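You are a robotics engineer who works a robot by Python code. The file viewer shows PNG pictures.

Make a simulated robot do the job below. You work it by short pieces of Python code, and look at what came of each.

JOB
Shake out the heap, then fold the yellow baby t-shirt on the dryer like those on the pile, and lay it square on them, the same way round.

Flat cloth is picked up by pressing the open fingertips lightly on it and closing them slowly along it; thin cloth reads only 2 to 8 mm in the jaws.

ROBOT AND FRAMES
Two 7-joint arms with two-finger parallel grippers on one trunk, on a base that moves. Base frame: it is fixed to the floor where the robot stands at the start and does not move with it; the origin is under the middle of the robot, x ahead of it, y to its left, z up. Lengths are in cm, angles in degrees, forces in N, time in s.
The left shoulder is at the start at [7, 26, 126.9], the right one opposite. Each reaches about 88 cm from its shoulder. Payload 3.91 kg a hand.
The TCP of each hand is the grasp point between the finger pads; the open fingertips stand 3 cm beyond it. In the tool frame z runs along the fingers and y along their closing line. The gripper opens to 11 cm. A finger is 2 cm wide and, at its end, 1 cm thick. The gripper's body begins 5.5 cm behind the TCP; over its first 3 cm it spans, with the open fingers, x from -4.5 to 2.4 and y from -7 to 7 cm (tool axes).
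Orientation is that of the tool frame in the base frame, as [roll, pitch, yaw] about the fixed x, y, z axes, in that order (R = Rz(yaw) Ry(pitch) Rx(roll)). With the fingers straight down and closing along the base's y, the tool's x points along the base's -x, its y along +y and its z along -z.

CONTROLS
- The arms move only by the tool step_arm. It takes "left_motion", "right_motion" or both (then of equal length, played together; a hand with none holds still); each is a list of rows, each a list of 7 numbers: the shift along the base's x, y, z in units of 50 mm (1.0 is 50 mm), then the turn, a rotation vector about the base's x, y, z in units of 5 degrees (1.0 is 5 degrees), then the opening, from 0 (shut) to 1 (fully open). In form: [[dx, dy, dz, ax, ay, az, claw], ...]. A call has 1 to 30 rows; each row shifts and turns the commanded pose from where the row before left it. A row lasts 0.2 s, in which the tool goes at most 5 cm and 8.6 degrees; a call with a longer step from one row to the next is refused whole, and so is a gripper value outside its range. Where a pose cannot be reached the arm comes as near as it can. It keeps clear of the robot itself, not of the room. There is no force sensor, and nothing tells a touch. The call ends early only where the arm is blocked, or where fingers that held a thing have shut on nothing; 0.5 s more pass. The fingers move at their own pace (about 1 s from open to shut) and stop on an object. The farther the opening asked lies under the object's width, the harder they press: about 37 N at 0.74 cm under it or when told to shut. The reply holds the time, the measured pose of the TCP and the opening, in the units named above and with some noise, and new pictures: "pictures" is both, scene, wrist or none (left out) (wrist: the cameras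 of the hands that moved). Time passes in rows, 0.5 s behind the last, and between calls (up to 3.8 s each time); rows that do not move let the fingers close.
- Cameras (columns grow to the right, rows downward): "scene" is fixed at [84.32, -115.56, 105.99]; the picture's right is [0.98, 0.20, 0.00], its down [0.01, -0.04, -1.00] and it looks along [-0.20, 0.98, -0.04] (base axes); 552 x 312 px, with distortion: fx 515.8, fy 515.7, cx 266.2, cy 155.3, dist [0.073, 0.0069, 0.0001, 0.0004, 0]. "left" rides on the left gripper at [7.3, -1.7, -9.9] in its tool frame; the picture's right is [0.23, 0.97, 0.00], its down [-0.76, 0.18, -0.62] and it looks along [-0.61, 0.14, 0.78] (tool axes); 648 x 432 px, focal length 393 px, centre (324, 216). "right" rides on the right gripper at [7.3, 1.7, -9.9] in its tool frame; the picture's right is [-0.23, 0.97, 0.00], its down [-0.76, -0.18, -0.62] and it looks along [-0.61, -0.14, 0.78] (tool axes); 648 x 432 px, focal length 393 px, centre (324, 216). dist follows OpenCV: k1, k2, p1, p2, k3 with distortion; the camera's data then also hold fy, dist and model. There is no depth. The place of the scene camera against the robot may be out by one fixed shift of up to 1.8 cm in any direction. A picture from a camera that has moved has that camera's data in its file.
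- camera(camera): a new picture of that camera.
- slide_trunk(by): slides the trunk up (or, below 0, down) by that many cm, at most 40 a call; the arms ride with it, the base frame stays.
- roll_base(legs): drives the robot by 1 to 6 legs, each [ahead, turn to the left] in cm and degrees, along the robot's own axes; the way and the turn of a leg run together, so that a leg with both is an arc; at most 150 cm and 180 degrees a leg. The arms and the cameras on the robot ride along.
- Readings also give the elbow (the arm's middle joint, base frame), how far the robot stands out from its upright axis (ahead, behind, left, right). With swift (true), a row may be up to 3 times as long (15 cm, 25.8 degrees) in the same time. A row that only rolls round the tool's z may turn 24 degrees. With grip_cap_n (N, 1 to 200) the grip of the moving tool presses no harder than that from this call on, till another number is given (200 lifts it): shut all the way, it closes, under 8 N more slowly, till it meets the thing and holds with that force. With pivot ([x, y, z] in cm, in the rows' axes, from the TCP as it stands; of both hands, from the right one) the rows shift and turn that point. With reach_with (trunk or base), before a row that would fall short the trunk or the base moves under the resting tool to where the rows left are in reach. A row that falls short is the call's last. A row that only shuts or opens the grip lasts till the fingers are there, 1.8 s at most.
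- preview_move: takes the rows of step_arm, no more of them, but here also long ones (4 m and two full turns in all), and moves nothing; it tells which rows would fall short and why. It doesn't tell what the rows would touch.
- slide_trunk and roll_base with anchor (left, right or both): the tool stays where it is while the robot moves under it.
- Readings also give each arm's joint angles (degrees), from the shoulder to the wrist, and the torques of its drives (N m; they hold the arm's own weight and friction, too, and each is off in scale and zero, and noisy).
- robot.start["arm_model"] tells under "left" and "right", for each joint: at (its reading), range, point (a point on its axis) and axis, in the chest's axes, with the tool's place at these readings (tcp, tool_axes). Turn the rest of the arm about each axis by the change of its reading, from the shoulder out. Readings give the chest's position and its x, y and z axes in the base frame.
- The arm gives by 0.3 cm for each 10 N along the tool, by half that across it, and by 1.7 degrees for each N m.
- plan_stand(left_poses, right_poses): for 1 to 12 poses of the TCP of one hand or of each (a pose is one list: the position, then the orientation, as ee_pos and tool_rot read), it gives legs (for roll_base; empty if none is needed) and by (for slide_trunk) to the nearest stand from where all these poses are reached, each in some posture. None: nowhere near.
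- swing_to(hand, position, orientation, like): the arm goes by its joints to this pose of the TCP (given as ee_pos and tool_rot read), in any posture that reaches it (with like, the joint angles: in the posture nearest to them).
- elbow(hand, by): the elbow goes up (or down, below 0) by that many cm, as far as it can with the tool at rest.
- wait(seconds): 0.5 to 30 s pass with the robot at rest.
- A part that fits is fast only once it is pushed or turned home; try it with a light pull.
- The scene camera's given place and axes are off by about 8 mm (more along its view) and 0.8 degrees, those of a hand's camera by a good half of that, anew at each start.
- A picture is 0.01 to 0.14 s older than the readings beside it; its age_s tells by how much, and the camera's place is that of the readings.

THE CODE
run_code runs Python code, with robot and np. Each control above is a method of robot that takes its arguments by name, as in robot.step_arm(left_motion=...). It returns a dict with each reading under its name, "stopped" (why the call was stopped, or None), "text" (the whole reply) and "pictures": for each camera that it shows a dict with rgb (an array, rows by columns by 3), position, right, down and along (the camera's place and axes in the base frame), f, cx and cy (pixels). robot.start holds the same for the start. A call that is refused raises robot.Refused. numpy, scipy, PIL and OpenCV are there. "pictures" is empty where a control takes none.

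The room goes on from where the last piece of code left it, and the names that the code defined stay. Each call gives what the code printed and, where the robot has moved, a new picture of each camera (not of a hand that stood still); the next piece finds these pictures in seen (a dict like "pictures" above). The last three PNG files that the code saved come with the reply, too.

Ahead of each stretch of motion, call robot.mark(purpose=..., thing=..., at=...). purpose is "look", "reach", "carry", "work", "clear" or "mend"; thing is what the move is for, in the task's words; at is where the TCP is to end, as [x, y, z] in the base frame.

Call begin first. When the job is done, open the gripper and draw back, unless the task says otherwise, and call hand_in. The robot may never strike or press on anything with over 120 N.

Request:
begin()

```text
The code runs in /workdir/runs/start0.
time: 0.0
left_ee_pos: [31.58, -2.21, 117.6]
left_tool_rot: [-179.9, -0.1, -179.9]
left_width: 10.99
left_joint angles: [132.3, -2.6, -95.9, 122.2, -58.4, 30.8, -138.4]
left_joint torques: [8.41, 9.23, 3.76, -4.08, 0.06, 0.13, 0.19]
left_elbow: [35.0, 21.2, 152.1]
right_ee_pos: [38.46, -49.14, 120.6]
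right_tool_rot: [179.7, -0.2, 179.9]
right_width: 10.99
right_joint angles: [-11.6, 127.6, 16.7, 115.3, -74.1, 33.9, 129.8]
right_joint torques: [9.19, 14.04, 5.88, -3.83, 0.03, 0.13, -0.12]
right_elbow: [14.7, -55.4, 149.7]
trunk travel left (down, up): [-77.9, 16.1]
robot x, y, heading: [0.0, -0.08, -0.2]
stands out: [44.0, 28.0, 32.0, 64.0]
chest position: [0.02, -0.03, 126.94]
chest axes: [[1.0, 0.0, -0.0001], [0.0, 1.0, 0.0002], [0.0001, -0.0002, 1.0]]
at 0 s; pictures: scene, right, left
```

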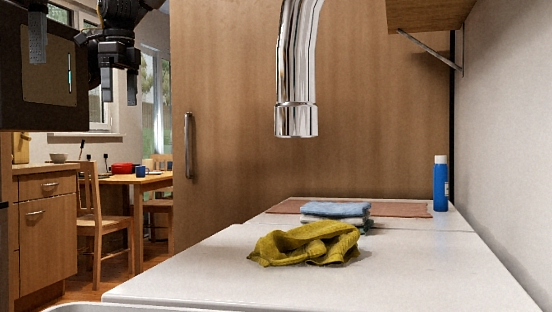

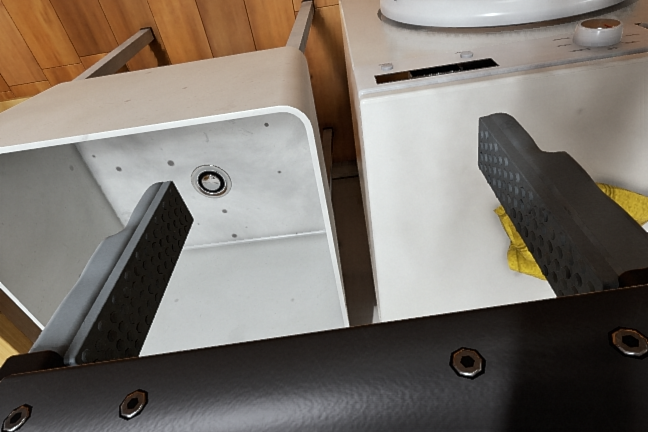

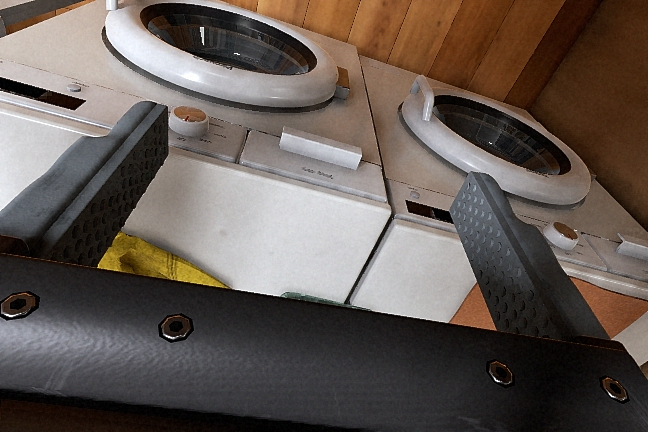

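```python
from PIL import Image
import cv2, json
S=robot.start
print(S.keys())
for k,p in S['pictures'].items():
    print(k,{a:(b if a!='rgb' else b.shape) for a,b in p.items()})
print(S['arm_model'])
im=Image.fromarray(S['pictures']['scene']['rgb'])
im.crop((200,170,480,300)).resize((1400,650),Image.LANCZOS).save('a.png')
im.resize((1656,936),Image.LANCZOS).save('b.png')
```

```text
dict_keys(['stopped', 'text', 'time', 'left_ee_pos', 'left_tool_rot', 'left_width', 'left_joint angles', 'left_joint torques', 'left_elbow', 'right_ee_pos', 'right_tool_rot', 'right_width', 'right_joint angles', 'right_joint torques', 'right_elbow', 'trunk travel left (down, up)', 'robot x, y, heading', 'stands out', 'chest position', 'chest axes', 'pictures', 'arm_model'])
scene {'position': array([  84.32, -115.56,  105.99]), 'right': array([0.9806, 0.1959, 0.    ]), 'down': array([ 0.008 , -0.0399, -0.9992]), 'along': array([-0.1958,  0.9798, -0.0407]), 'f': 515.8, 'cx': 266.2, 'cy': 155.3, 'fy': 515.7, 'dist': array([0.073 , 0.0069, 0.0001, 0.0004, 0.    ]), 'model': 'radial', 'age_s': 0.089, 'rgb': (312, 552, 3)}
right {'position': array([ 31.13, -47.54, 130.51]), 'right': array([0.229 , 0.9734, 0.003 ]), 'down': array([ 0.7629, -0.1815,  0.6204]), 'along': array([ 0.6045, -0.1398, -0.7843]), 'f': 392.7, 'cx': 324.0, 'cy': 216.0, 'age_s': 0.045, 'rgb': (432, 648, 3)}
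left {'position': array([ 24.23,  -3.96, 127.54]), 'right': array([-0.2288,  0.9735, -0.0022]), 'down': array([0.7614, 0.1803, 0.6226]), 'along': array([ 0.6064,  0.1407, -0.7825]), 'f': 392.7, 'cx': 324.0, 'cy': 216.0, 'age_s': 0.023, 'rgb': (432, 648, 3)}
{'left': {'at': [132.34, -2.62, -95.87, 122.17, -58.4, 30.85, -138.41], 'range': [[-66.0, 170.0], [-23.0, 147.0], [-147.0, 147.0], [2.0, 144.0], [-84.0, 84.0], [-115.0, 115.0], [-172.0, 172.0]], 'point': [[6.98, 18.81, 0.0], [6.98, 26.04, 0.0], [15.36, 25.53, 7.64], [35.03, 21.24, 25.14], [28.6, 0.52, 16.33], [31.57, -2.12, 9.68], [31.57, -2.13, 4.18]], 'axis': [[0.0, -1.0, 0.0002], [-0.6736, 0.0002, 0.7391], [-0.7383, 0.0455, -0.673], [0.6736, 0.1021, -0.732], [-0.6438, 0.5677, -0.5132], [0.6622, 0.7493, -0.0019], [0.0009, 0.0017, 1.0]], 'slides': [False, False, False, False, False, False, False], 'tcp': [31.55, -2.15, -9.32], 'tool_axes': [[-1.0, -0.002, 0.0009], [-0.002, 1.0, -0.0017], [-0.0009, -0.0017, -1.0]]}, 'right': {'at': [-11.6, 127.61, 16.68, 115.31, -74.08, 33.93, 129.76], 'range': [[-66.0, 170.0], [-23.0, 147.0], [-147.0, 147.0], [2.0, 144.0], [-84.0, 84.0], [-115.0, 115.0], [-172.0, 172.0]], 'point': [[6.98, -18.75, 0.01], [6.98, -25.99, 0.01], [8.38, -34.98, 6.8], [14.68, -55.41, 22.74], [35.75, -45.86, 19.16], [38.49, -49.17, 12.7], [38.47, -49.14, 7.2]], 'axis': [[0.0, -1.0, 0.0002], [-0.9796, 0.0, 0.201], [0.1226, -0.792, 0.5981], [-0.1288, 0.5848, 0.8009], [0.5316, -0.641, 0.5536], [0.7697, 0.6384, 0.0001], [-0.0035, 0.0043, -1.0]], 'slides': [False, False, False, False, False, False, False], 'tcp': [38.43, -49.09, -6.3], 'tool_axes': [[-1.0, 0.0016, 0.0035], [0.0016, 1.0, 0.0043], [-0.0035, 0.0043, -1.0]]}}
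at 0 s; pictures: a.png, b.png
```

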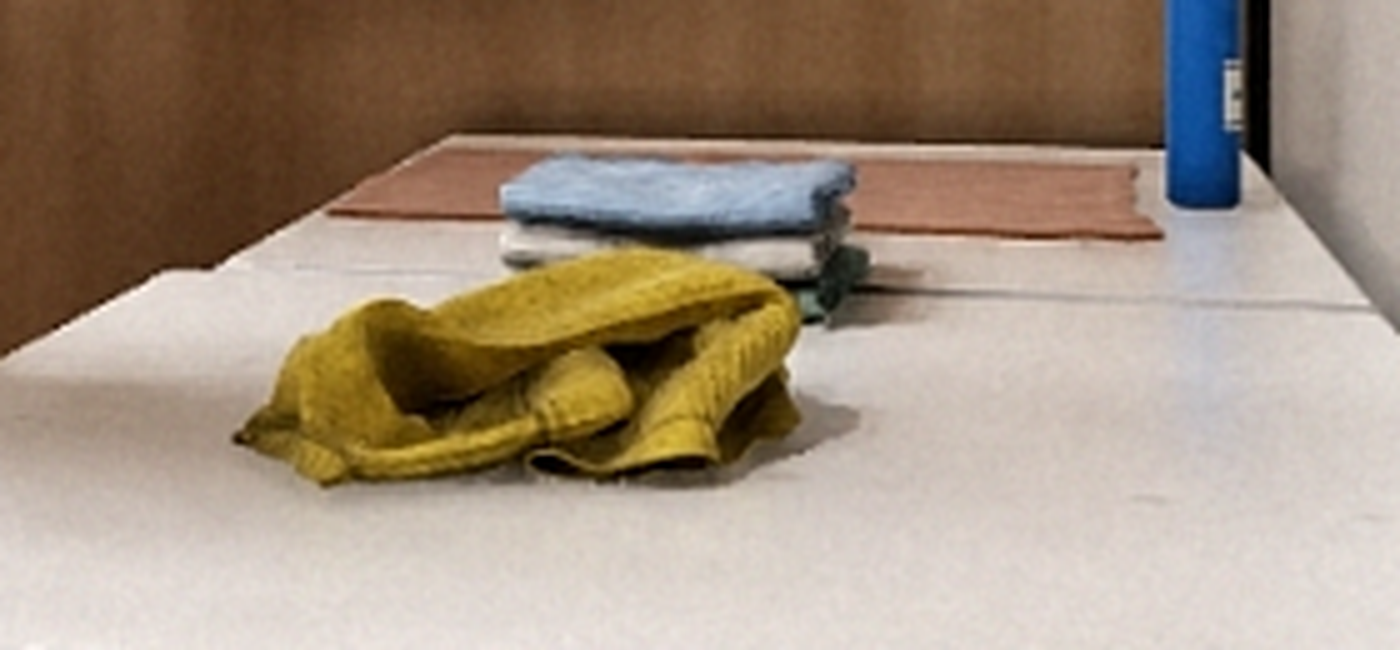

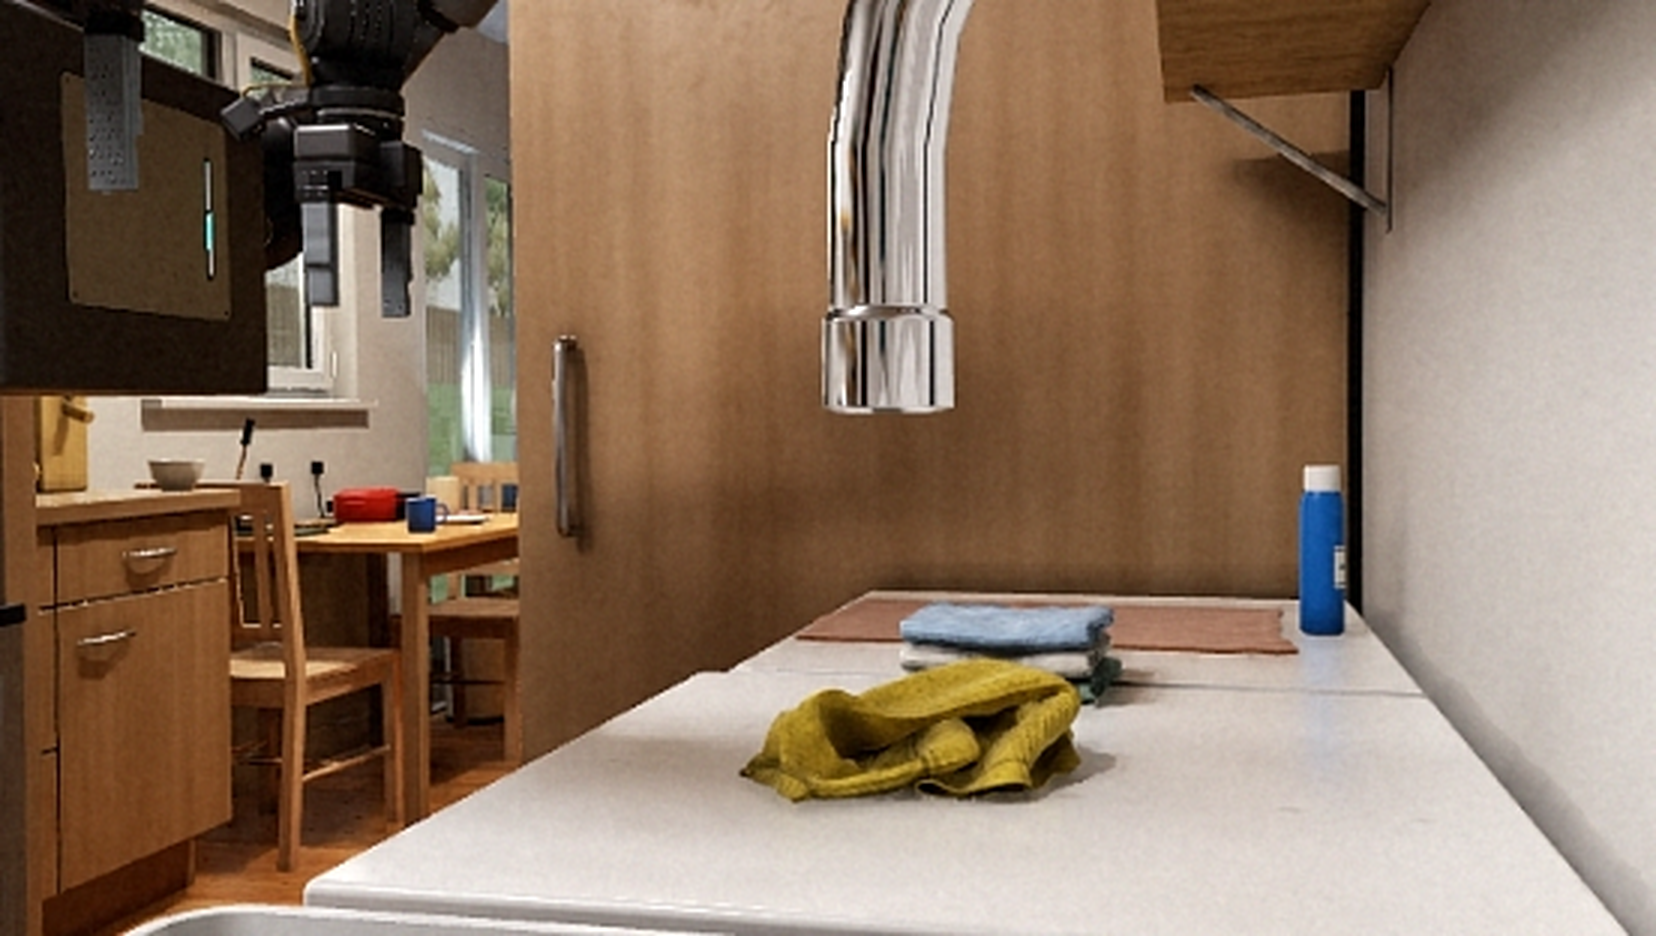

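```python
from scipy.spatial.transform import Rotation as Rot
def ray(p,u,v):
    if 'dist' in p and p.get('dist') is not None:
        K=np.array([[p['f'],0,p['cx']],[0,p.get('fy',p['f']),p['cy']],[0,0,1.]])
        x,y=cv2.undistortPoints(np.array([[[u,v]]],float),K,np.array(p['dist'],float))[0,0]
    else:
        x,y=(u-p['cx'])/p['f'],(v-p['cy'])/p['f']
    d=np.array(p['along'])+x*np.array(p['right'])+y*np.array(p['down'])
    return np.array(p['position'],float),d/np.linalg.norm(d)
def onz(p,u,v,z):
    o,d=ray(p,u,v); return o+d*(z-o[2])/d[2]
def tri(*obs):
    A=np.zeros((3,3));b=np.zeros(3);rs=[]
    for p,u,v in obs:
        o,d=ray(p,u,v);M=np.eye(3)-np.outer(d,d);A+=M;b+=M@o;rs.append((o,M))
    X=np.linalg.solve(A,b)
    return X.round(2),[round(float(np.linalg.norm(M@(X-o))),2) for o,M in rs]
def proj(p,X):
    X=np.atleast_2d(np.array(X,float))-np.array(p['position'])
    z=X@p['along'];x=X@p['right']/z;y=X@p['down']/z
    if 'dist' in p and p.get('dist') is not None:
        k1,k2,p1,p2,k3=p['dist'];r2=x*x+y*y;s=1+k1*r2+k2*r2**2+k3*r2**3
        x,y=x*s+2*p1*x*y+p2*(r2+2*x*x),y*s+p1*(r2+2*y*y)+2*p2*x*y
    return np.stack([p['cx']+p['f']*x,p['cy']+p.get('fy',p['f'])*y],1)
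P0=S['pictures']
print(tri((P0['scene'],102,294),(P0['right'],358,96)))
print(tri((P0['scene'],232,224),(P0['left'],391,208)))
print(tri((P0['right'],598,32),(P0['left'],189,119)))
for z in (85,86,87):
    print(z,[onz(P0['scene'],u,v,z).round(1) for u,v in [(102,294),(232,224),(473,231),(247,258),(265,266),(359,257),(345,263),(365,234),(290,197),(448,200)]])
    print(onz(P0['right'],358,96,z),onz(P0['left'],391,208,z),onz(P0['right'],380,322,z),onz(P0['left'],345,303,z))
```

```text
(array([ 48.58, -48.28,  83.98]), [1.37, 1.37])
(array([51.72, 11.33, 84.47]), [2.07, 2.07])
(array([ 51.06, -16.73,  77.43]), [0.19, 0.19])
85 [array([ 49.9, -53.3,  85. ]), array([52.9,  0.7, 85. ]), array([106.2,   3.5,  85. ]), array([ 64.1, -30.9,  85. ]), array([ 68.1, -35.5,  85. ]), array([ 82.7, -26.3,  85. ]), array([ 80.5, -30.9,  85. ]), array([83.5, -5.3, 85. ]), array([58.4, 54.8, 85. ]), array([108.7,  57.9,  85. ])]
[ 49.41600048 -47.54284006  85.        ] [53.7385731  12.24835452 85.        ] [ 93.3754051  -51.23023166  85.        ] [74.56705798 11.39508028 85.        ]
86 [array([ 51.5, -56.3,  86. ]), array([54.4, -4.8, 86. ]), array([105.2,  -2.2,  86. ]), array([ 65. , -34.9,  86. ]), array([ 68.9, -39.3,  86. ]), array([ 82.7, -30.5,  86. ]), array([ 80.7, -35. ,  86. ]), array([ 83.5, -10.6,  86. ]), array([59.6, 46.7, 86. ]), array([107.6,  49.6,  86. ])]
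[ 49.01419866 -47.54277765  86.        ] [53.0449066  11.86734007 86.        ] [ 92.00767481 -51.14914548  86.        ] [73.3837703  11.03412399 86.        ]
87 [array([ 53.2, -59.3,  87. ]), array([ 55.9, -10.4,  87. ]), array([104.1,  -7.9,  87. ]), array([ 66. , -38.9,  87. ]), array([ 69.7, -43.1,  87. ]), array([ 82.8, -34.8,  87. ]), array([ 80.9, -39. ,  87. ]), array([ 83.6, -15.8,  87. ]), array([60.9, 38.6, 87. ]), array([106.4,  41.3,  87. ])]
[ 48.61239685 -47.54271525  87.        ] [52.35124009 11.48632563 87.        ] [ 90.63994453 -51.06805931  87.        ] [72.20048262 10.67316771 87.        ]
at 0 s; pictures: none, as the robot has not moved
```

```python
D=[180,0,180]
def ps(L,R):
    try:
        r=robot.plan_stand(left_poses=[list(p)+D for p in L],right_poses=[list(p)+D for p in R])
        print(r['text'])
    except Exception as e: print('ERR',e)
ps([(80,-15,87),(58,-15,87),(80,5,95),(75,-30,87)],[(80,-38,87),(58,-38,87),(75,-10,95)])
ps([(85,-15,87)],[(85,-38,87)])
ps([(90,-15,87)],[(90,-38,87)])
ps([(95,-15,87)],[(95,-38,87)])
for k in ('left','right'):
    Image.fromarray(P0[k]['rgb']).resize((1296,864),Image.LANCZOS).save(k+'.png')
```

```text
legs: None
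by: None
legs: None
by: None
legs: None
by: None
legs: None
by: None
at 0 s; pictures: scene, left.png, right.png
```

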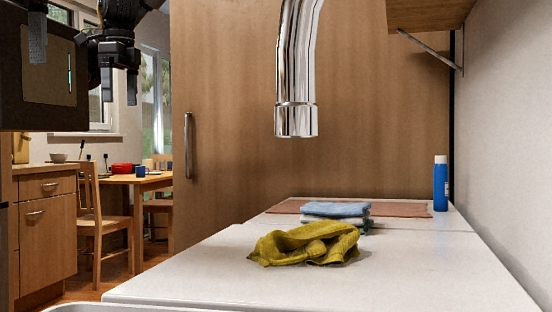

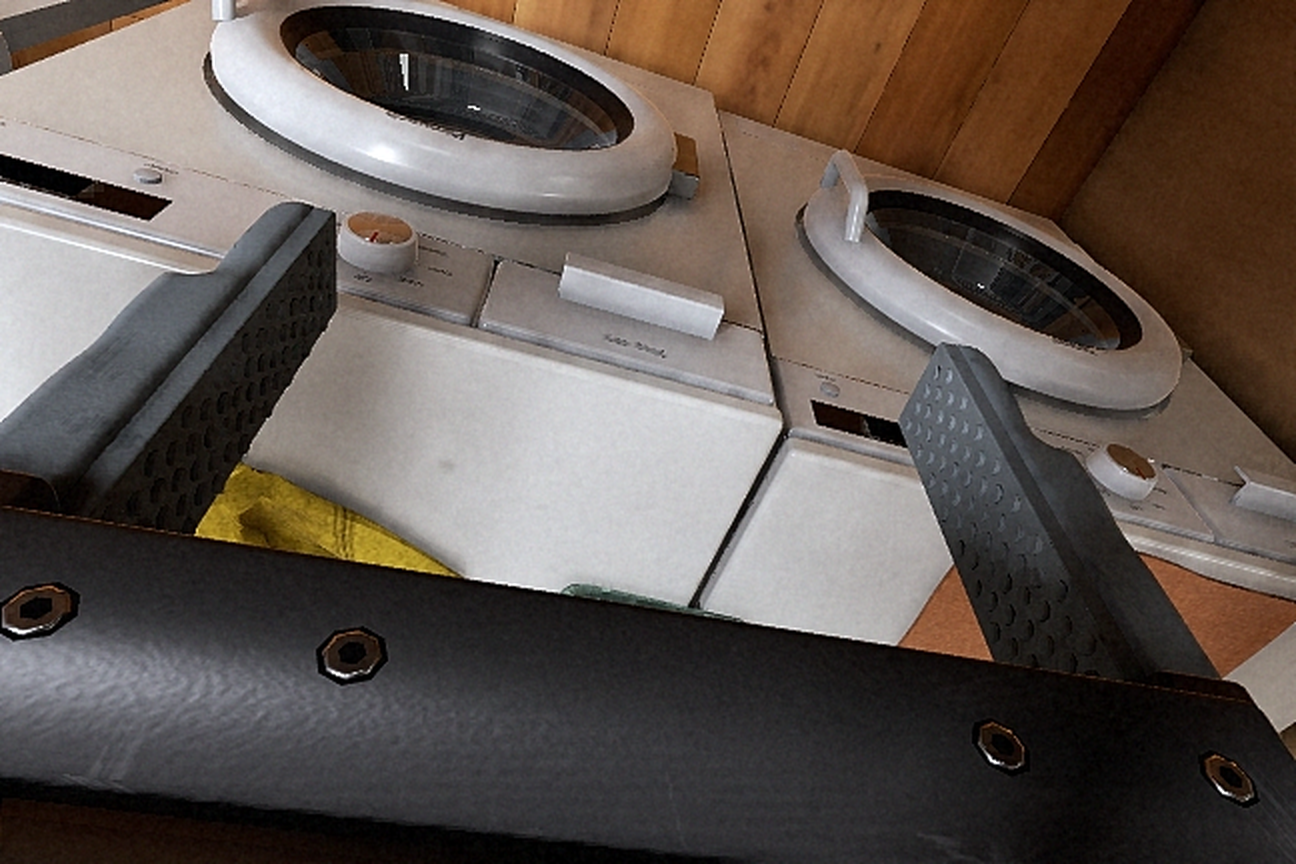

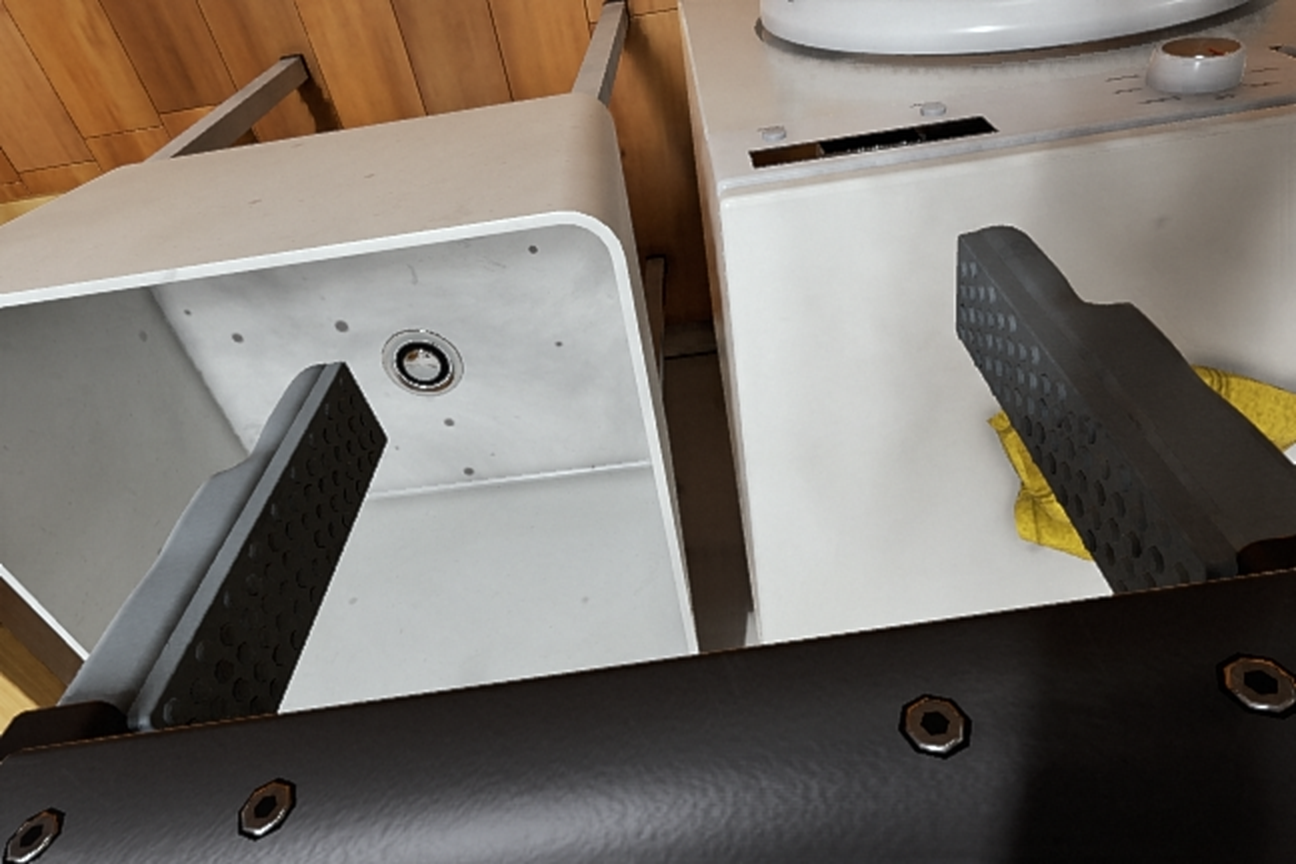

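```python
for x in (66,70,73,76,79,82):
    print(x); ps([(x,-15,87)],[(x,-38,87)])
def eul(R): return list(Rot.from_matrix(R).as_euler('xyz',degrees=True))
RD=Rot.from_euler('xyz',D,degrees=True).as_matrix()
def Rt(tilt=0,yaw=0,roll=0):
    # tilt>0: fingers point forward (away from robot); yaw about vertical; roll about base x before yaw
    return (Rot.from_euler('z',yaw,degrees=True)*Rot.from_euler('x',roll,degrees=True)*Rot.from_euler('y',-tilt,degrees=True)).as_matrix()@RD
print(Rt(30).round(2))
for x in (80,85,90):
    r=robot.plan_stand(left_poses=[[x,-15,87]+eul(Rt(30))],right_poses=[[x,-38,87]+eul(Rt(30))]);print(x,r['text'])
```

```text
66
legs: [[0.0, -45.0], [21.21, 0.0], [0.0, 45.0]]
by: 0.0
70
legs: [[0.0, -56.3], [27.04, 0.0], [0.0, 56.3]]
by: 0.0
73
legs: [[0.0, -56.3], [27.04, 0.0], [0.0, 56.3]]
by: -10.0
76
legs: [[0.0, -56.3], [27.04, 0.0], [0.0, 56.3]]
by: -20.0
79
legs: [[0.0, -56.3], [27.04, 0.0], [0.0, 56.3]]
by: -20.0
82
legs: [[0.0, -56.3], [27.04, 0.0], [0.0, 56.3]]
by: -20.0
[[-0.87  0.    0.5 ]
 [ 0.    1.    0.  ]
 [-0.5   0.   -0.87]]
80 legs: [[0.0, -45.0], [21.21, 0.0], [0.0, 45.0]]
by: -20.0
85 legs: [[0.0, -56.3], [27.04, 0.0], [0.0, 56.3]]
by: -20.0
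90 legs: [[0.0, -56.3], [27.04, 0.0], [0.0, 56.3]]
by: -20.0
at 0 s; pictures: scene
```

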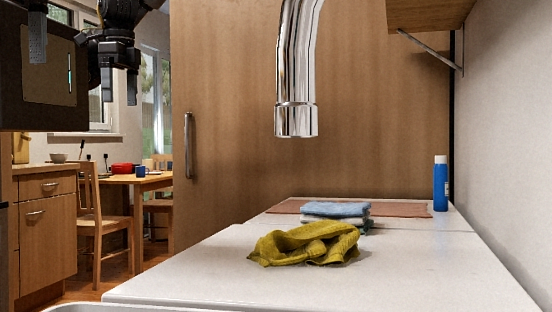

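```python
from scipy.spatial.transform import Slerp
ST={}
def upd(r):
    for h in ('left','right'):
        if h+'_ee_pos' in r:
            ST[h]=dict(p=np.array(r[h+'_ee_pos'],float),R=Rot.from_euler('xyz',r[h+'_tool_rot'],degrees=True).as_matrix(),w=r[h+'_width'],g=ST.get(h,{}).get('g',1.0),q=r[h+'_joint angles'])
    ST['last']=r
upd(S)
def show(r):
    print('t',r.get('time'),'stopped',r.get('stopped'))
    for h in ('left','right'):
        print(h,r[h+'_ee_pos'],r[h+'_tool_rot'],'w',r[h+'_width'],'q',r[h+'_joint angles'],'elb',r[h+'_elbow'])
    print('base',r['robot x, y, heading'],'chest',r['chest position'])
def rows_for(h,wps,start=None):
    # wps: list of (pos,R,grip,n): n rows to get there (linear)
    s=start or ST[h]; p=s['p'].copy();R=s['R'].copy();g=s['g'];out=[]
    for P,Q,G,n in wps:
        P=p if P is None else np.array(P,float); Q=R if Q is None else Q; G=g if G is None else G
        rv=Rot.from_matrix(Q@R.T).as_rotvec(degrees=True)
        for i in range(n):
            out.append([*map(float,(P-p)/n/5),*map(float,rv/n/5),float(np.clip(g+(G-g)*(i+1)/n,0,1))])
        p,R,g=P.copy(),Q.copy(),G
    return out
def mk(L,Rr):
    kw={}
    if L: kw['left_motion']=rows_for('left',L)
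    if Rr: kw['right_motion']=rows_for('right',Rr)
    if L and Rr:
        a,b=kw['left_motion'],kw['right_motion']
        while len(a)<len(b): a.append([0]*6+[a[-1][6]])
        while len(b)<len(a): b.append([0]*6+[b[-1][6]])
    return kw
def prev(L=None,R=None):
    r=robot.preview_move(**mk(L,R)); print(r['text']); return r
def go(L=None,R=None,pictures='none',quiet=False,**k):
    kw=mk(L,R)
    r=robot.step_arm(**kw,pictures=pictures,**k)
    upd(r)
    for h in ('left','right'):
        if h+'_motion' in kw: ST[h]['g']=kw[h+'_motion'][-1][6]
    if not quiet or r['stopped']: show(r)
    if r['stopped']: print(r['text'])
    return r
prev(L=[((43,21,125),Rt(0),1,8)],R=[((43,-5,125),Rt(0),1,12)])
```

```text
left hand would fall short: row 8 (row 8: joint 3, 7 at its end (1 is at the shoulder); short by 2.8 cm and 0.0 degrees; the last pose is in reach with the trunk moved by -5.0 cm; with reach_with the robot looks for a place from which the rows are in reach)
right hand would fall short: row 7, 8, 9, 10, 11, 12 (row 7: joint 7 at its end (1 is at the shoulder); short by 3.3 cm and 0.0 degrees; the last pose is in reach with the trunk moved by -5.0 cm; with reach_with the robot looks for a place from which the rows are in reach)
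at 0 s; pictures: scene
```

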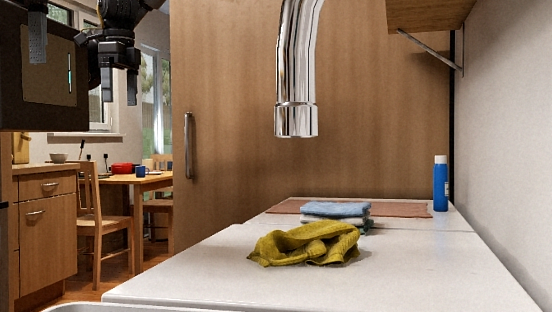

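```python
from scipy.optimize import least_squares
AM=S['arm_model']
def fk(h,q,full=False):
    m=AM[h];R=np.eye(3);t=np.zeros(3);pts=[]
    for i in range(7):
        a=np.array(m['axis'][i]);a=a/np.linalg.norm(a);p=np.array(m['point'][i])
        pts.append(R@p+t)
        Ri=Rot.from_rotvec(a*np.radians(q[i]-m['at'][i])).as_matrix()
        t=R@(p-Ri@p)+t;R=R@Ri
    P=R@np.array(m['tcp'])+t;Q=R@np.array(m['tool_axes']).T
    return (P,Q,pts) if full else (P,Q)
for h in ('left','right'):
    P,Q,pts=fk(h,[0,0,0,90,0,0,0],True);print(h,P.round(1),Q.round(2),np.round(pts,1))
def iks(h,P,Q,chest,n=30,seed=0):
    rg=np.array(AM[h]['range']);rs=np.random.RandomState(seed);out=[]
    P=np.array(P,float)-np.array(chest,float);mid=rg.mean(1);hw=(rg[:,1]-rg[:,0])/2
    def f(q):
        p,R=fk(h,q);return np.r_[p-P,Rot.from_matrix(R@Q.T).as_rotvec()*20,0.3*((q-mid)/hw)**3]
    for i in range(n):
        s=least_squares(f,mid+hw*rs.uniform(-.8,.8,7),bounds=(rg[:,0],rg[:,1]),max_nfev=60)
        if np.linalg.norm(s.fun[:6])<0.3 and not any(np.abs(s.x-o).max()<10 for o in out): out.append(s.x)
    return out
def RA(tilt=0,yaw=0,roll=0):
    # camera on the far side; tilt>0 fingers point away from robot; then yaw about the vertical
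    return (Rot.from_euler('z',yaw,degrees=True)*Rot.from_euler('x',roll,degrees=True)*Rot.from_euler('y',-tilt,degrees=True)*Rot.from_euler('x',180,degrees=True)).as_matrix()
for cz in (127,115):
  for P,t in [((72,-22,112),35),((80,-35,87),20),((58,-35,87),0),((58,-35,87),25),((65,-35,125),50)]:
    for q in iks('right',P,RA(t),(14,-20,cz),n=6):
        print(cz,P,t,q.round(0),(fk('right',q,True)[2][3]+[14,-20,cz]).round(0))
```

```text
left [ 60.   26.  -40.9] [[ 0.  0.  1.]
 [-0.  1. -0.]
 [-1. -0.  0.]] [[  7.   18.8   0. ]
 [  7.   26.   -0. ]
 [  7.   26.  -11.4]
 [ 10.1  26.  -37.8]
 [ 33.3  26.  -40.9]
 [ 41.   26.  -40.9]
 [ 46.5  26.  -40.9]]
right [ 60.1 -26.  -40.9] [[ 0.  0.  1.]
 [-0.  1. -0.]
 [-1. -0.  0.]] [[  7.  -18.8   0. ]
 [  7.  -26.    0. ]
 [  7.  -26.  -11.3]
 [ 10.1 -26.  -37.8]
 [ 33.3 -26.  -40.9]
 [ 41.1 -26.  -40.9]
 [ 46.6 -26.  -40.9]]
127 (72, -22, 112) 35 [ 120.   -1. -117.  102.  -65.  -10.   12.] [ 54. -43. 145.]
127 (80, -35, 87) 20 [  79.   15. -101.   68.  -61.  -21.  -40.] [ 57. -53. 119.]
127 (80, -35, 87) 20 [ 38. -10. -19.  68.  58. -87. 143.] [ 46. -39.  99.]
127 (58, -35, 87) 0 [  89.   19. -119.  109.  -62.  -10.   -2.] [ 58. -56. 125.]
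127 (58, -35, 87) 25 [   5.    8.  -25.  124.  -10. -102. -144.] [ 27. -50.  90.]
127 (58, -35, 87) 25 [  88.   13. -127.  122.  -66.  -44.   18.] [ 58. -52. 124.]
127 (65, -35, 125) 50 [ 144.   16. -119.  135.  -67.  -16.   24.] [ 44. -54. 156.]
115 (72, -22, 112) 35 [ 134.    0. -115.   97.  -64.    6.    7.] [ 49. -43. 140.]
115 (80, -35, 87) 20 [  98.   15. -113.   79.  -63.   -7.  -25.] [ 58. -53. 119.]
115 (80, -35, 87) 20 [  48.    2.  -37.   81.   55. -112.  159.] [ 51. -46.  91.]
115 (58, -35, 87) 0 [ 107.   19. -119.  120.  -62.    3.    7.] [ 56. -56. 124.]
115 (58, -35, 87) 25 [ 110.   10. -127.  135.  -64.  -30.   30.] [ 57. -50. 126.]
115 (65, -35, 125) 50 [ 154.   21. -112.  122.  -69.    2.    9.] [ 38. -57. 147.]
at 0 s; pictures: none, as the robot has not moved
```

```python
for h,P in (('left',(54,27,116)),('right',(50,-7,116))):
    for q in iks(h,P,RA(45),(0,0,127),n=12): print(h,q.round(0),(fk(h,q,True)[2][3]+[0,0,127]).round(0))
for sg in (1,-1):
    L=[((42,12,117),RA(0,sg*90),1,12),((54,27,116),RA(45),1,14)]
    R=[((45,-30,118),RA(0,-sg*90),1,12),((50,-7,116),RA(45),1,14)]
    r=prev(L,R)
print(r.keys())
```

```text
left [-46. 143.  49. 133. -58. -28.  -1.] [ 31.  47. 147.]
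left [ 127.   40. -120.  133.  -67.  -28.   -1.] [ 32.  48. 144.]
left [142. -23. 147. 133.  42. -28.  -4.] [ 31.  13. 153.]
right [ 134.   -2. -120.  130.  -66.  -19.   37.] [ 35. -22. 152.]
left hand would fall short: row 4, 5, 6, 7, 8, 9, 10, 11, 12, 13, 14, 15, 16, 17, 18, 19, 20, 21, 22, 23, 24, 25, 26 (row 4: joint 7 at its end (1 is at the shoulder); short by 0.4 cm and 2.0 degrees; another posture of the arm reaches the last pose; with reach_with the robot looks for a place from which the rows are in reach)
right hand would fall short: row 16, 17, 18, 19, 20, 21, 22, 23, 24, 25, 26 (row 16: joint 2, 5 at its end (1 is at the shoulder); short by 1.4 cm and 5.0 degrees; the last pose is in reach with the trunk moved by -15.0 cm; with reach_with the robot looks for a place from which the rows are in reach)
right hand would fall short: row 5, 6, 7, 8, 9, 10, 11, 12, 13, 14, 15, 16, 17, 18, 19, 20, 21, 22, 23, 24, 25, 26 (row 5: joint 5, 7 at its end (1 is at the shoulder); short by 1.7 cm and 7.0 degrees; the last pose is in reach with the trunk moved by -15.0 cm; with reach_with the robot looks for a place from which the rows are in reach)
dict_keys(['stopped', 'text', 'right hand would fall short', 'pictures'])
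at 0 s; pictures: scene
```

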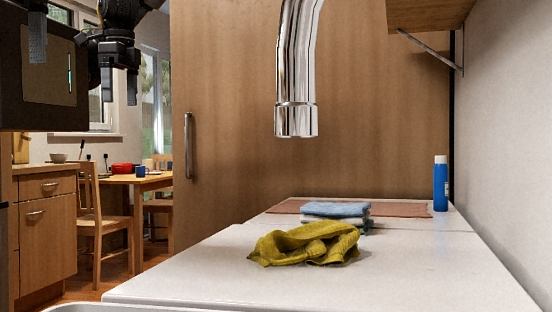

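```python
robot.mark(purpose='reach',thing='yellow baby t-shirt',at=[54,25,116])
r=go(L=[((42,12,117),RA(10,-90),1,12),((54,25,116),RA(45),1,13)])
robot.mark(purpose='reach',thing='yellow baby t-shirt',at=[51,-8,116])
r=robot.swing_to(hand='right',position=[51,-8,116],orientation=eul(RA(45)),like=[128,5,-120,128,-66,-20,30]);upd(r);show(r)
```

```text
t 5.5 stopped None
left [54.03, 24.89, 115.94] [179.9, -45.0, 0.1] w 10.99 q [124.7, 37.1, -116.2, 133.2, -70.8, -27.9, 3.3] elb [33.9, 46.6, 144.0]
right [38.48, -49.21, 120.56] [179.7, -0.2, 179.9] w 10.99 q [-11.7, 127.6, 16.7, 115.3, -74.1, 33.9, 129.7] elb [14.7, -55.5, 149.7]
base [0.0, -0.08, -0.2] chest [0.02, -0.08, 126.98]
t 10.9 stopped None
left [53.98, 24.94, 115.98] [180.0, -45.0, -0.1] w 10.99 q [124.9, 37.1, -116.2, 133.4, -70.9, -27.7, 3.3] elb [33.9, 46.6, 144.1]
right [51.02, -8.07, 115.96] [-179.9, -44.8, -0.1] w 10.99 q [131.8, 1.8, -118.8, 128.9, -68.6, -20.2, 34.1] elb [36.2, -24.5, 151.1]
base [0.0, -0.08, -0.2] chest [0.05, -0.03, 126.93]
at 11 s; pictures: scene, right, left
```

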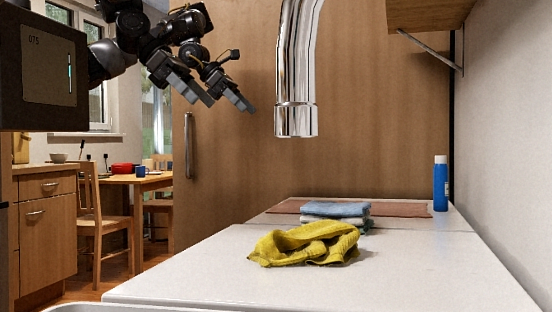

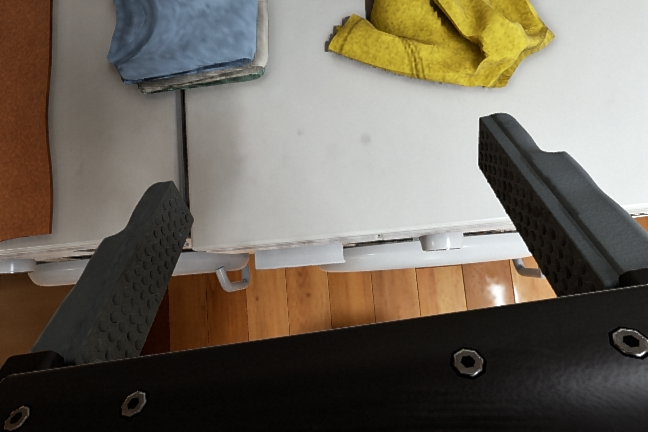

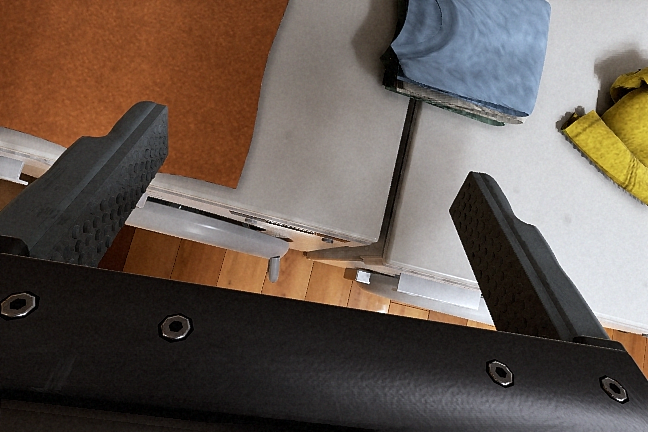

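```python
P1={k:dict(v) for k,v in seen.items()}
def ortho(p,z,x0,x1,y0,y1,s=16,grid=5,name=None):
    # top view: up = +x, left = +y
    W=int((y1-y0)*s);H=int((x1-x0)*s)
    ys=y1-(np.arange(W)+.5)/s;xs=x1-(np.arange(H)+.5)/s
    Y,X=np.meshgrid(ys,xs)
    uv=proj(p,np.stack([X.ravel(),Y.ravel(),np.full(X.size,z)],1)).astype(np.float32)
    im=cv2.remap(np.ascontiguousarray(p['rgb']),uv[:,0].reshape(H,W),uv[:,1].reshape(H,W),cv2.INTER_CUBIC)
    if grid:
        ov=im.copy()
        for x in np.arange(np.ceil(x0/grid)*grid,x1,grid):
            v=int((x1-x)*s);cv2.line(ov,(0,v),(W,v),(255,0,0),1)
        for y in np.arange(np.ceil(y0/grid)*grid,y1,grid):
            u=int((y1-y)*s);cv2.line(ov,(u,0),(u,H),(255,0,0),1)
        im=cv2.addWeighted(ov,.3,im,.7,0)
        for x in np.arange(np.ceil(x0/grid)*grid,x1,grid):
            cv2.putText(im,'%g'%x,(2,int((x1-x)*s)-2),0,.45,(255,0,0),1)
        for y in np.arange(np.ceil(y0/grid)*grid,y1,grid):
            cv2.putText(im,'%g'%y,(int((y1-y)*s)+2,12),0,.45,(255,0,0),1)
    if name: Image.fromarray(im).save(name)
    return im
def zoom(p,box,k,name):
    im=Image.fromarray(p['rgb']).crop(box);im=im.resize((int(im.width*k),int(im.height*k)),Image.BICUBIC);im.save(name);return im
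print('spot',tri((P1['right'],365,138),(P1['left'],568,219),(P0['left'],223,232),(P0['right'],582,110)))
print('spot',tri((P1['right'],365,138),(P0['left'],223,232)))
print('spot',tri((P1['right'],365,138),(P1['left'],568,219)))
print('mat corner',tri((P1['right'],51,234),(P1['left'],237,189)))
print('blue corner',tri((P1['right'],254,58),(P1['left'],531,116)))
print('blue corner2',tri((P1['right'],124,81),(P1['left'],404,76)))
print('yellow corner',tri((P1['right'],326,50),(P1['left'],559,129)))
a=ortho(P1['right'],85,40,90,-50,30,s=14);b=ortho(P1['left'],85,40,90,-50,30,s=14)
Image.fromarray(np.vstack([a,b])).save('a.png')
```

```text
spot (array([ 64.36, -12.49,  79.22]), [2.88, 2.0, 3.92, 5.1])
spot (array([61.97, -9.58, 86.51]), [0.07, 0.07])
spot (array([62.43, -9.66, 85.47]), [0.15, 0.15])
mat corner (array([58.56, 30.18, 85.77]), [0.16, 0.16])
blue corner (array([71.8 ,  0.18, 90.47]), [0.13, 0.13])
blue corner2 (array([72.83, 15.15, 90.55]), [0.15, 0.15])
yellow corner (array([73.43, -7.09, 85.77]), [0.14, 0.14])
at 11 s; pictures: a.png
```

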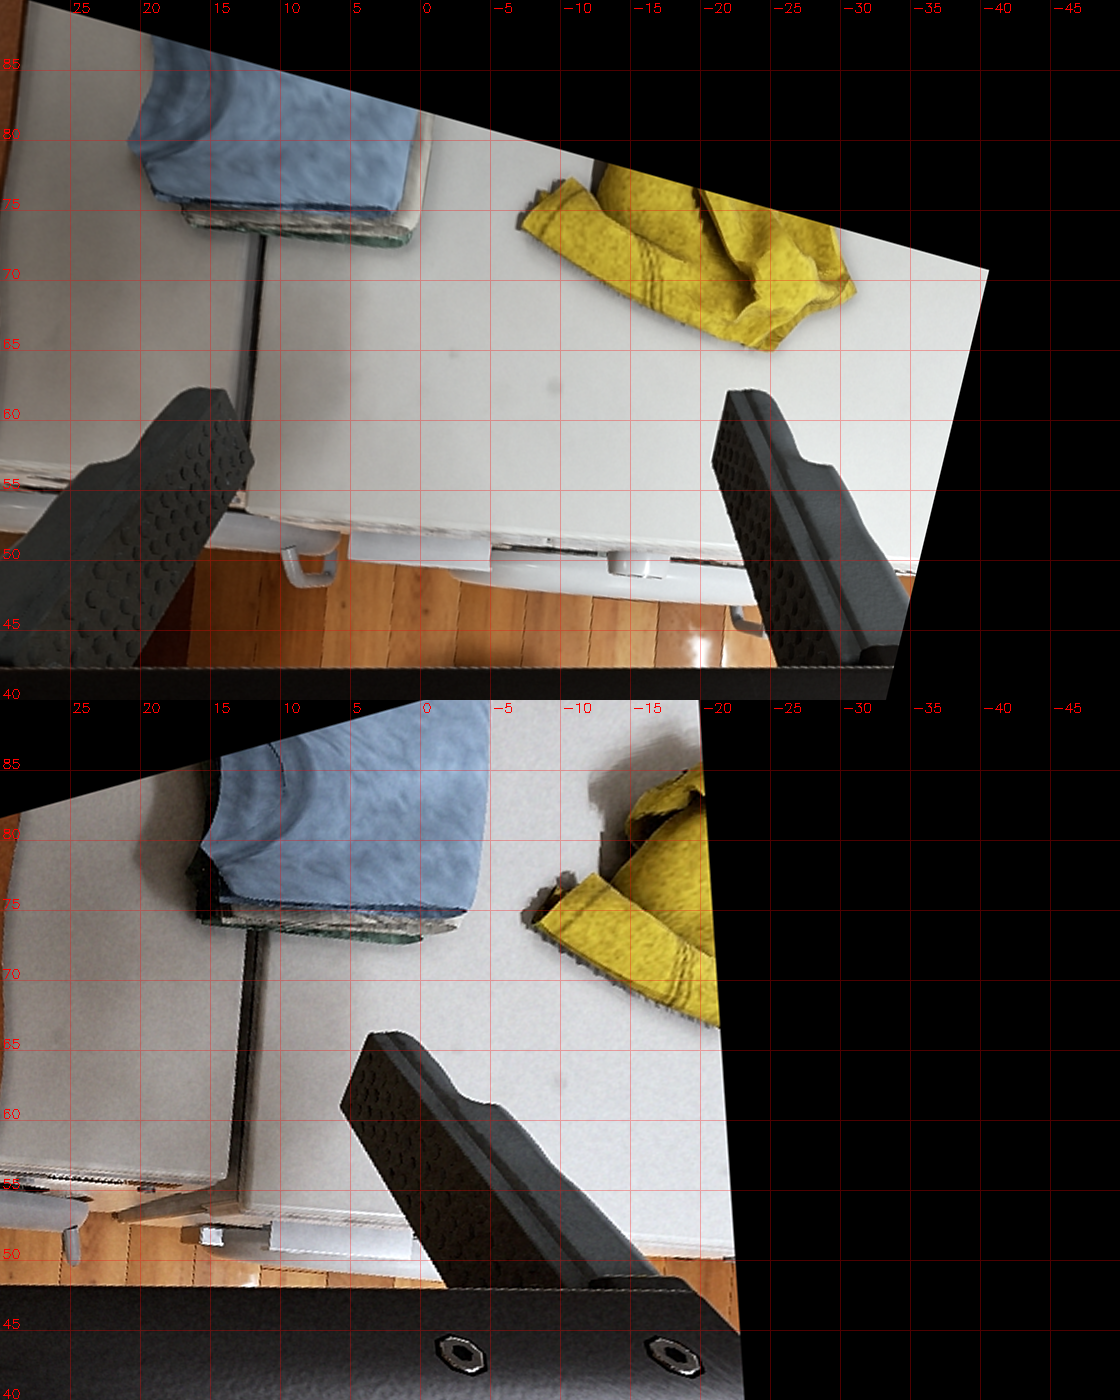

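```python
robot.mark(purpose='reach',thing='yellow baby t-shirt',at=[63.5,-30.5,116])
r=robot.roll_base(legs=[[0,-66],[13.5,0],[10.3,61]]);upd(r);show(r);print(r['stands out'])
```

```text
t 18.4 stopped None
left [69.46, 2.54, 115.99] [-180.0, -45.0, -4.8] w 10.99 q [124.8, 37.2, -116.0, 133.3, -71.0, -27.7, 3.2] elb [51.3, 25.8, 144.0]
right [63.79, -30.09, 116.01] [-179.8, -44.9, -4.9] w 10.99 q [131.8, 1.8, -118.6, 128.8, -68.7, -20.1, 34.1] elb [47.8, -45.3, 151.1]
base [13.64, -17.77, -4.6] chest [13.62, -17.91, 126.93]
[57.0, 28.0, 54.0, 33.0]
at 18 s; pictures: scene, right, left
```

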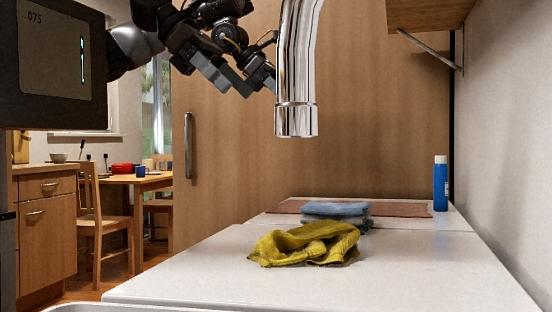

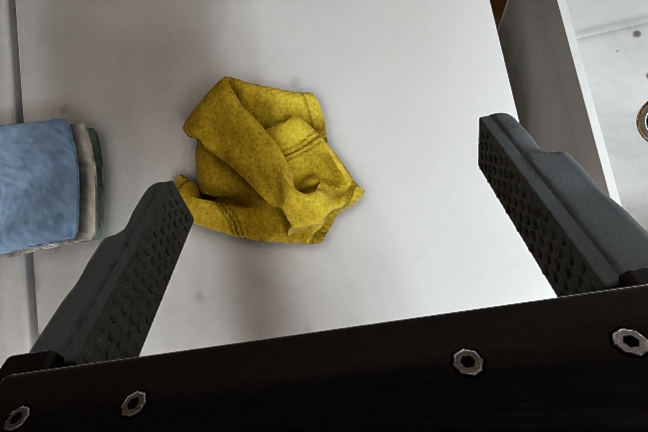

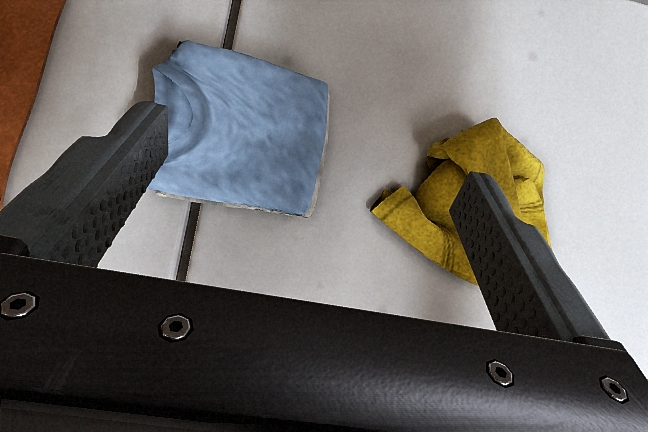

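```python
P2={k:dict(v) for k,v in seen.items()}
def avg(cam,n=6):
    ps=[robot.camera(camera=cam)['pictures'][cam] for i in range(n)]
    p=dict(ps[-1]);p['rgb']=np.mean([q['rgb'].astype(float) for q in ps],0).round().astype(np.uint8)
    for k in ('position','right','down','along'): p[k]=np.mean([q[k] for q in ps],0)
    return p
for c in ('left','right','scene'): P2[c]=avg(c,4)
zoom(P2['right'],(160,60,380,260),5.5,'a.png')
ortho(P2['left'],90.5,66,92,-6,22,s=36,name='b.png')
zoom(P2['left'],(350,100,570,300),5,'c.png')
```

```text
at 18 s; pictures: a.png, b.png, c.png
```

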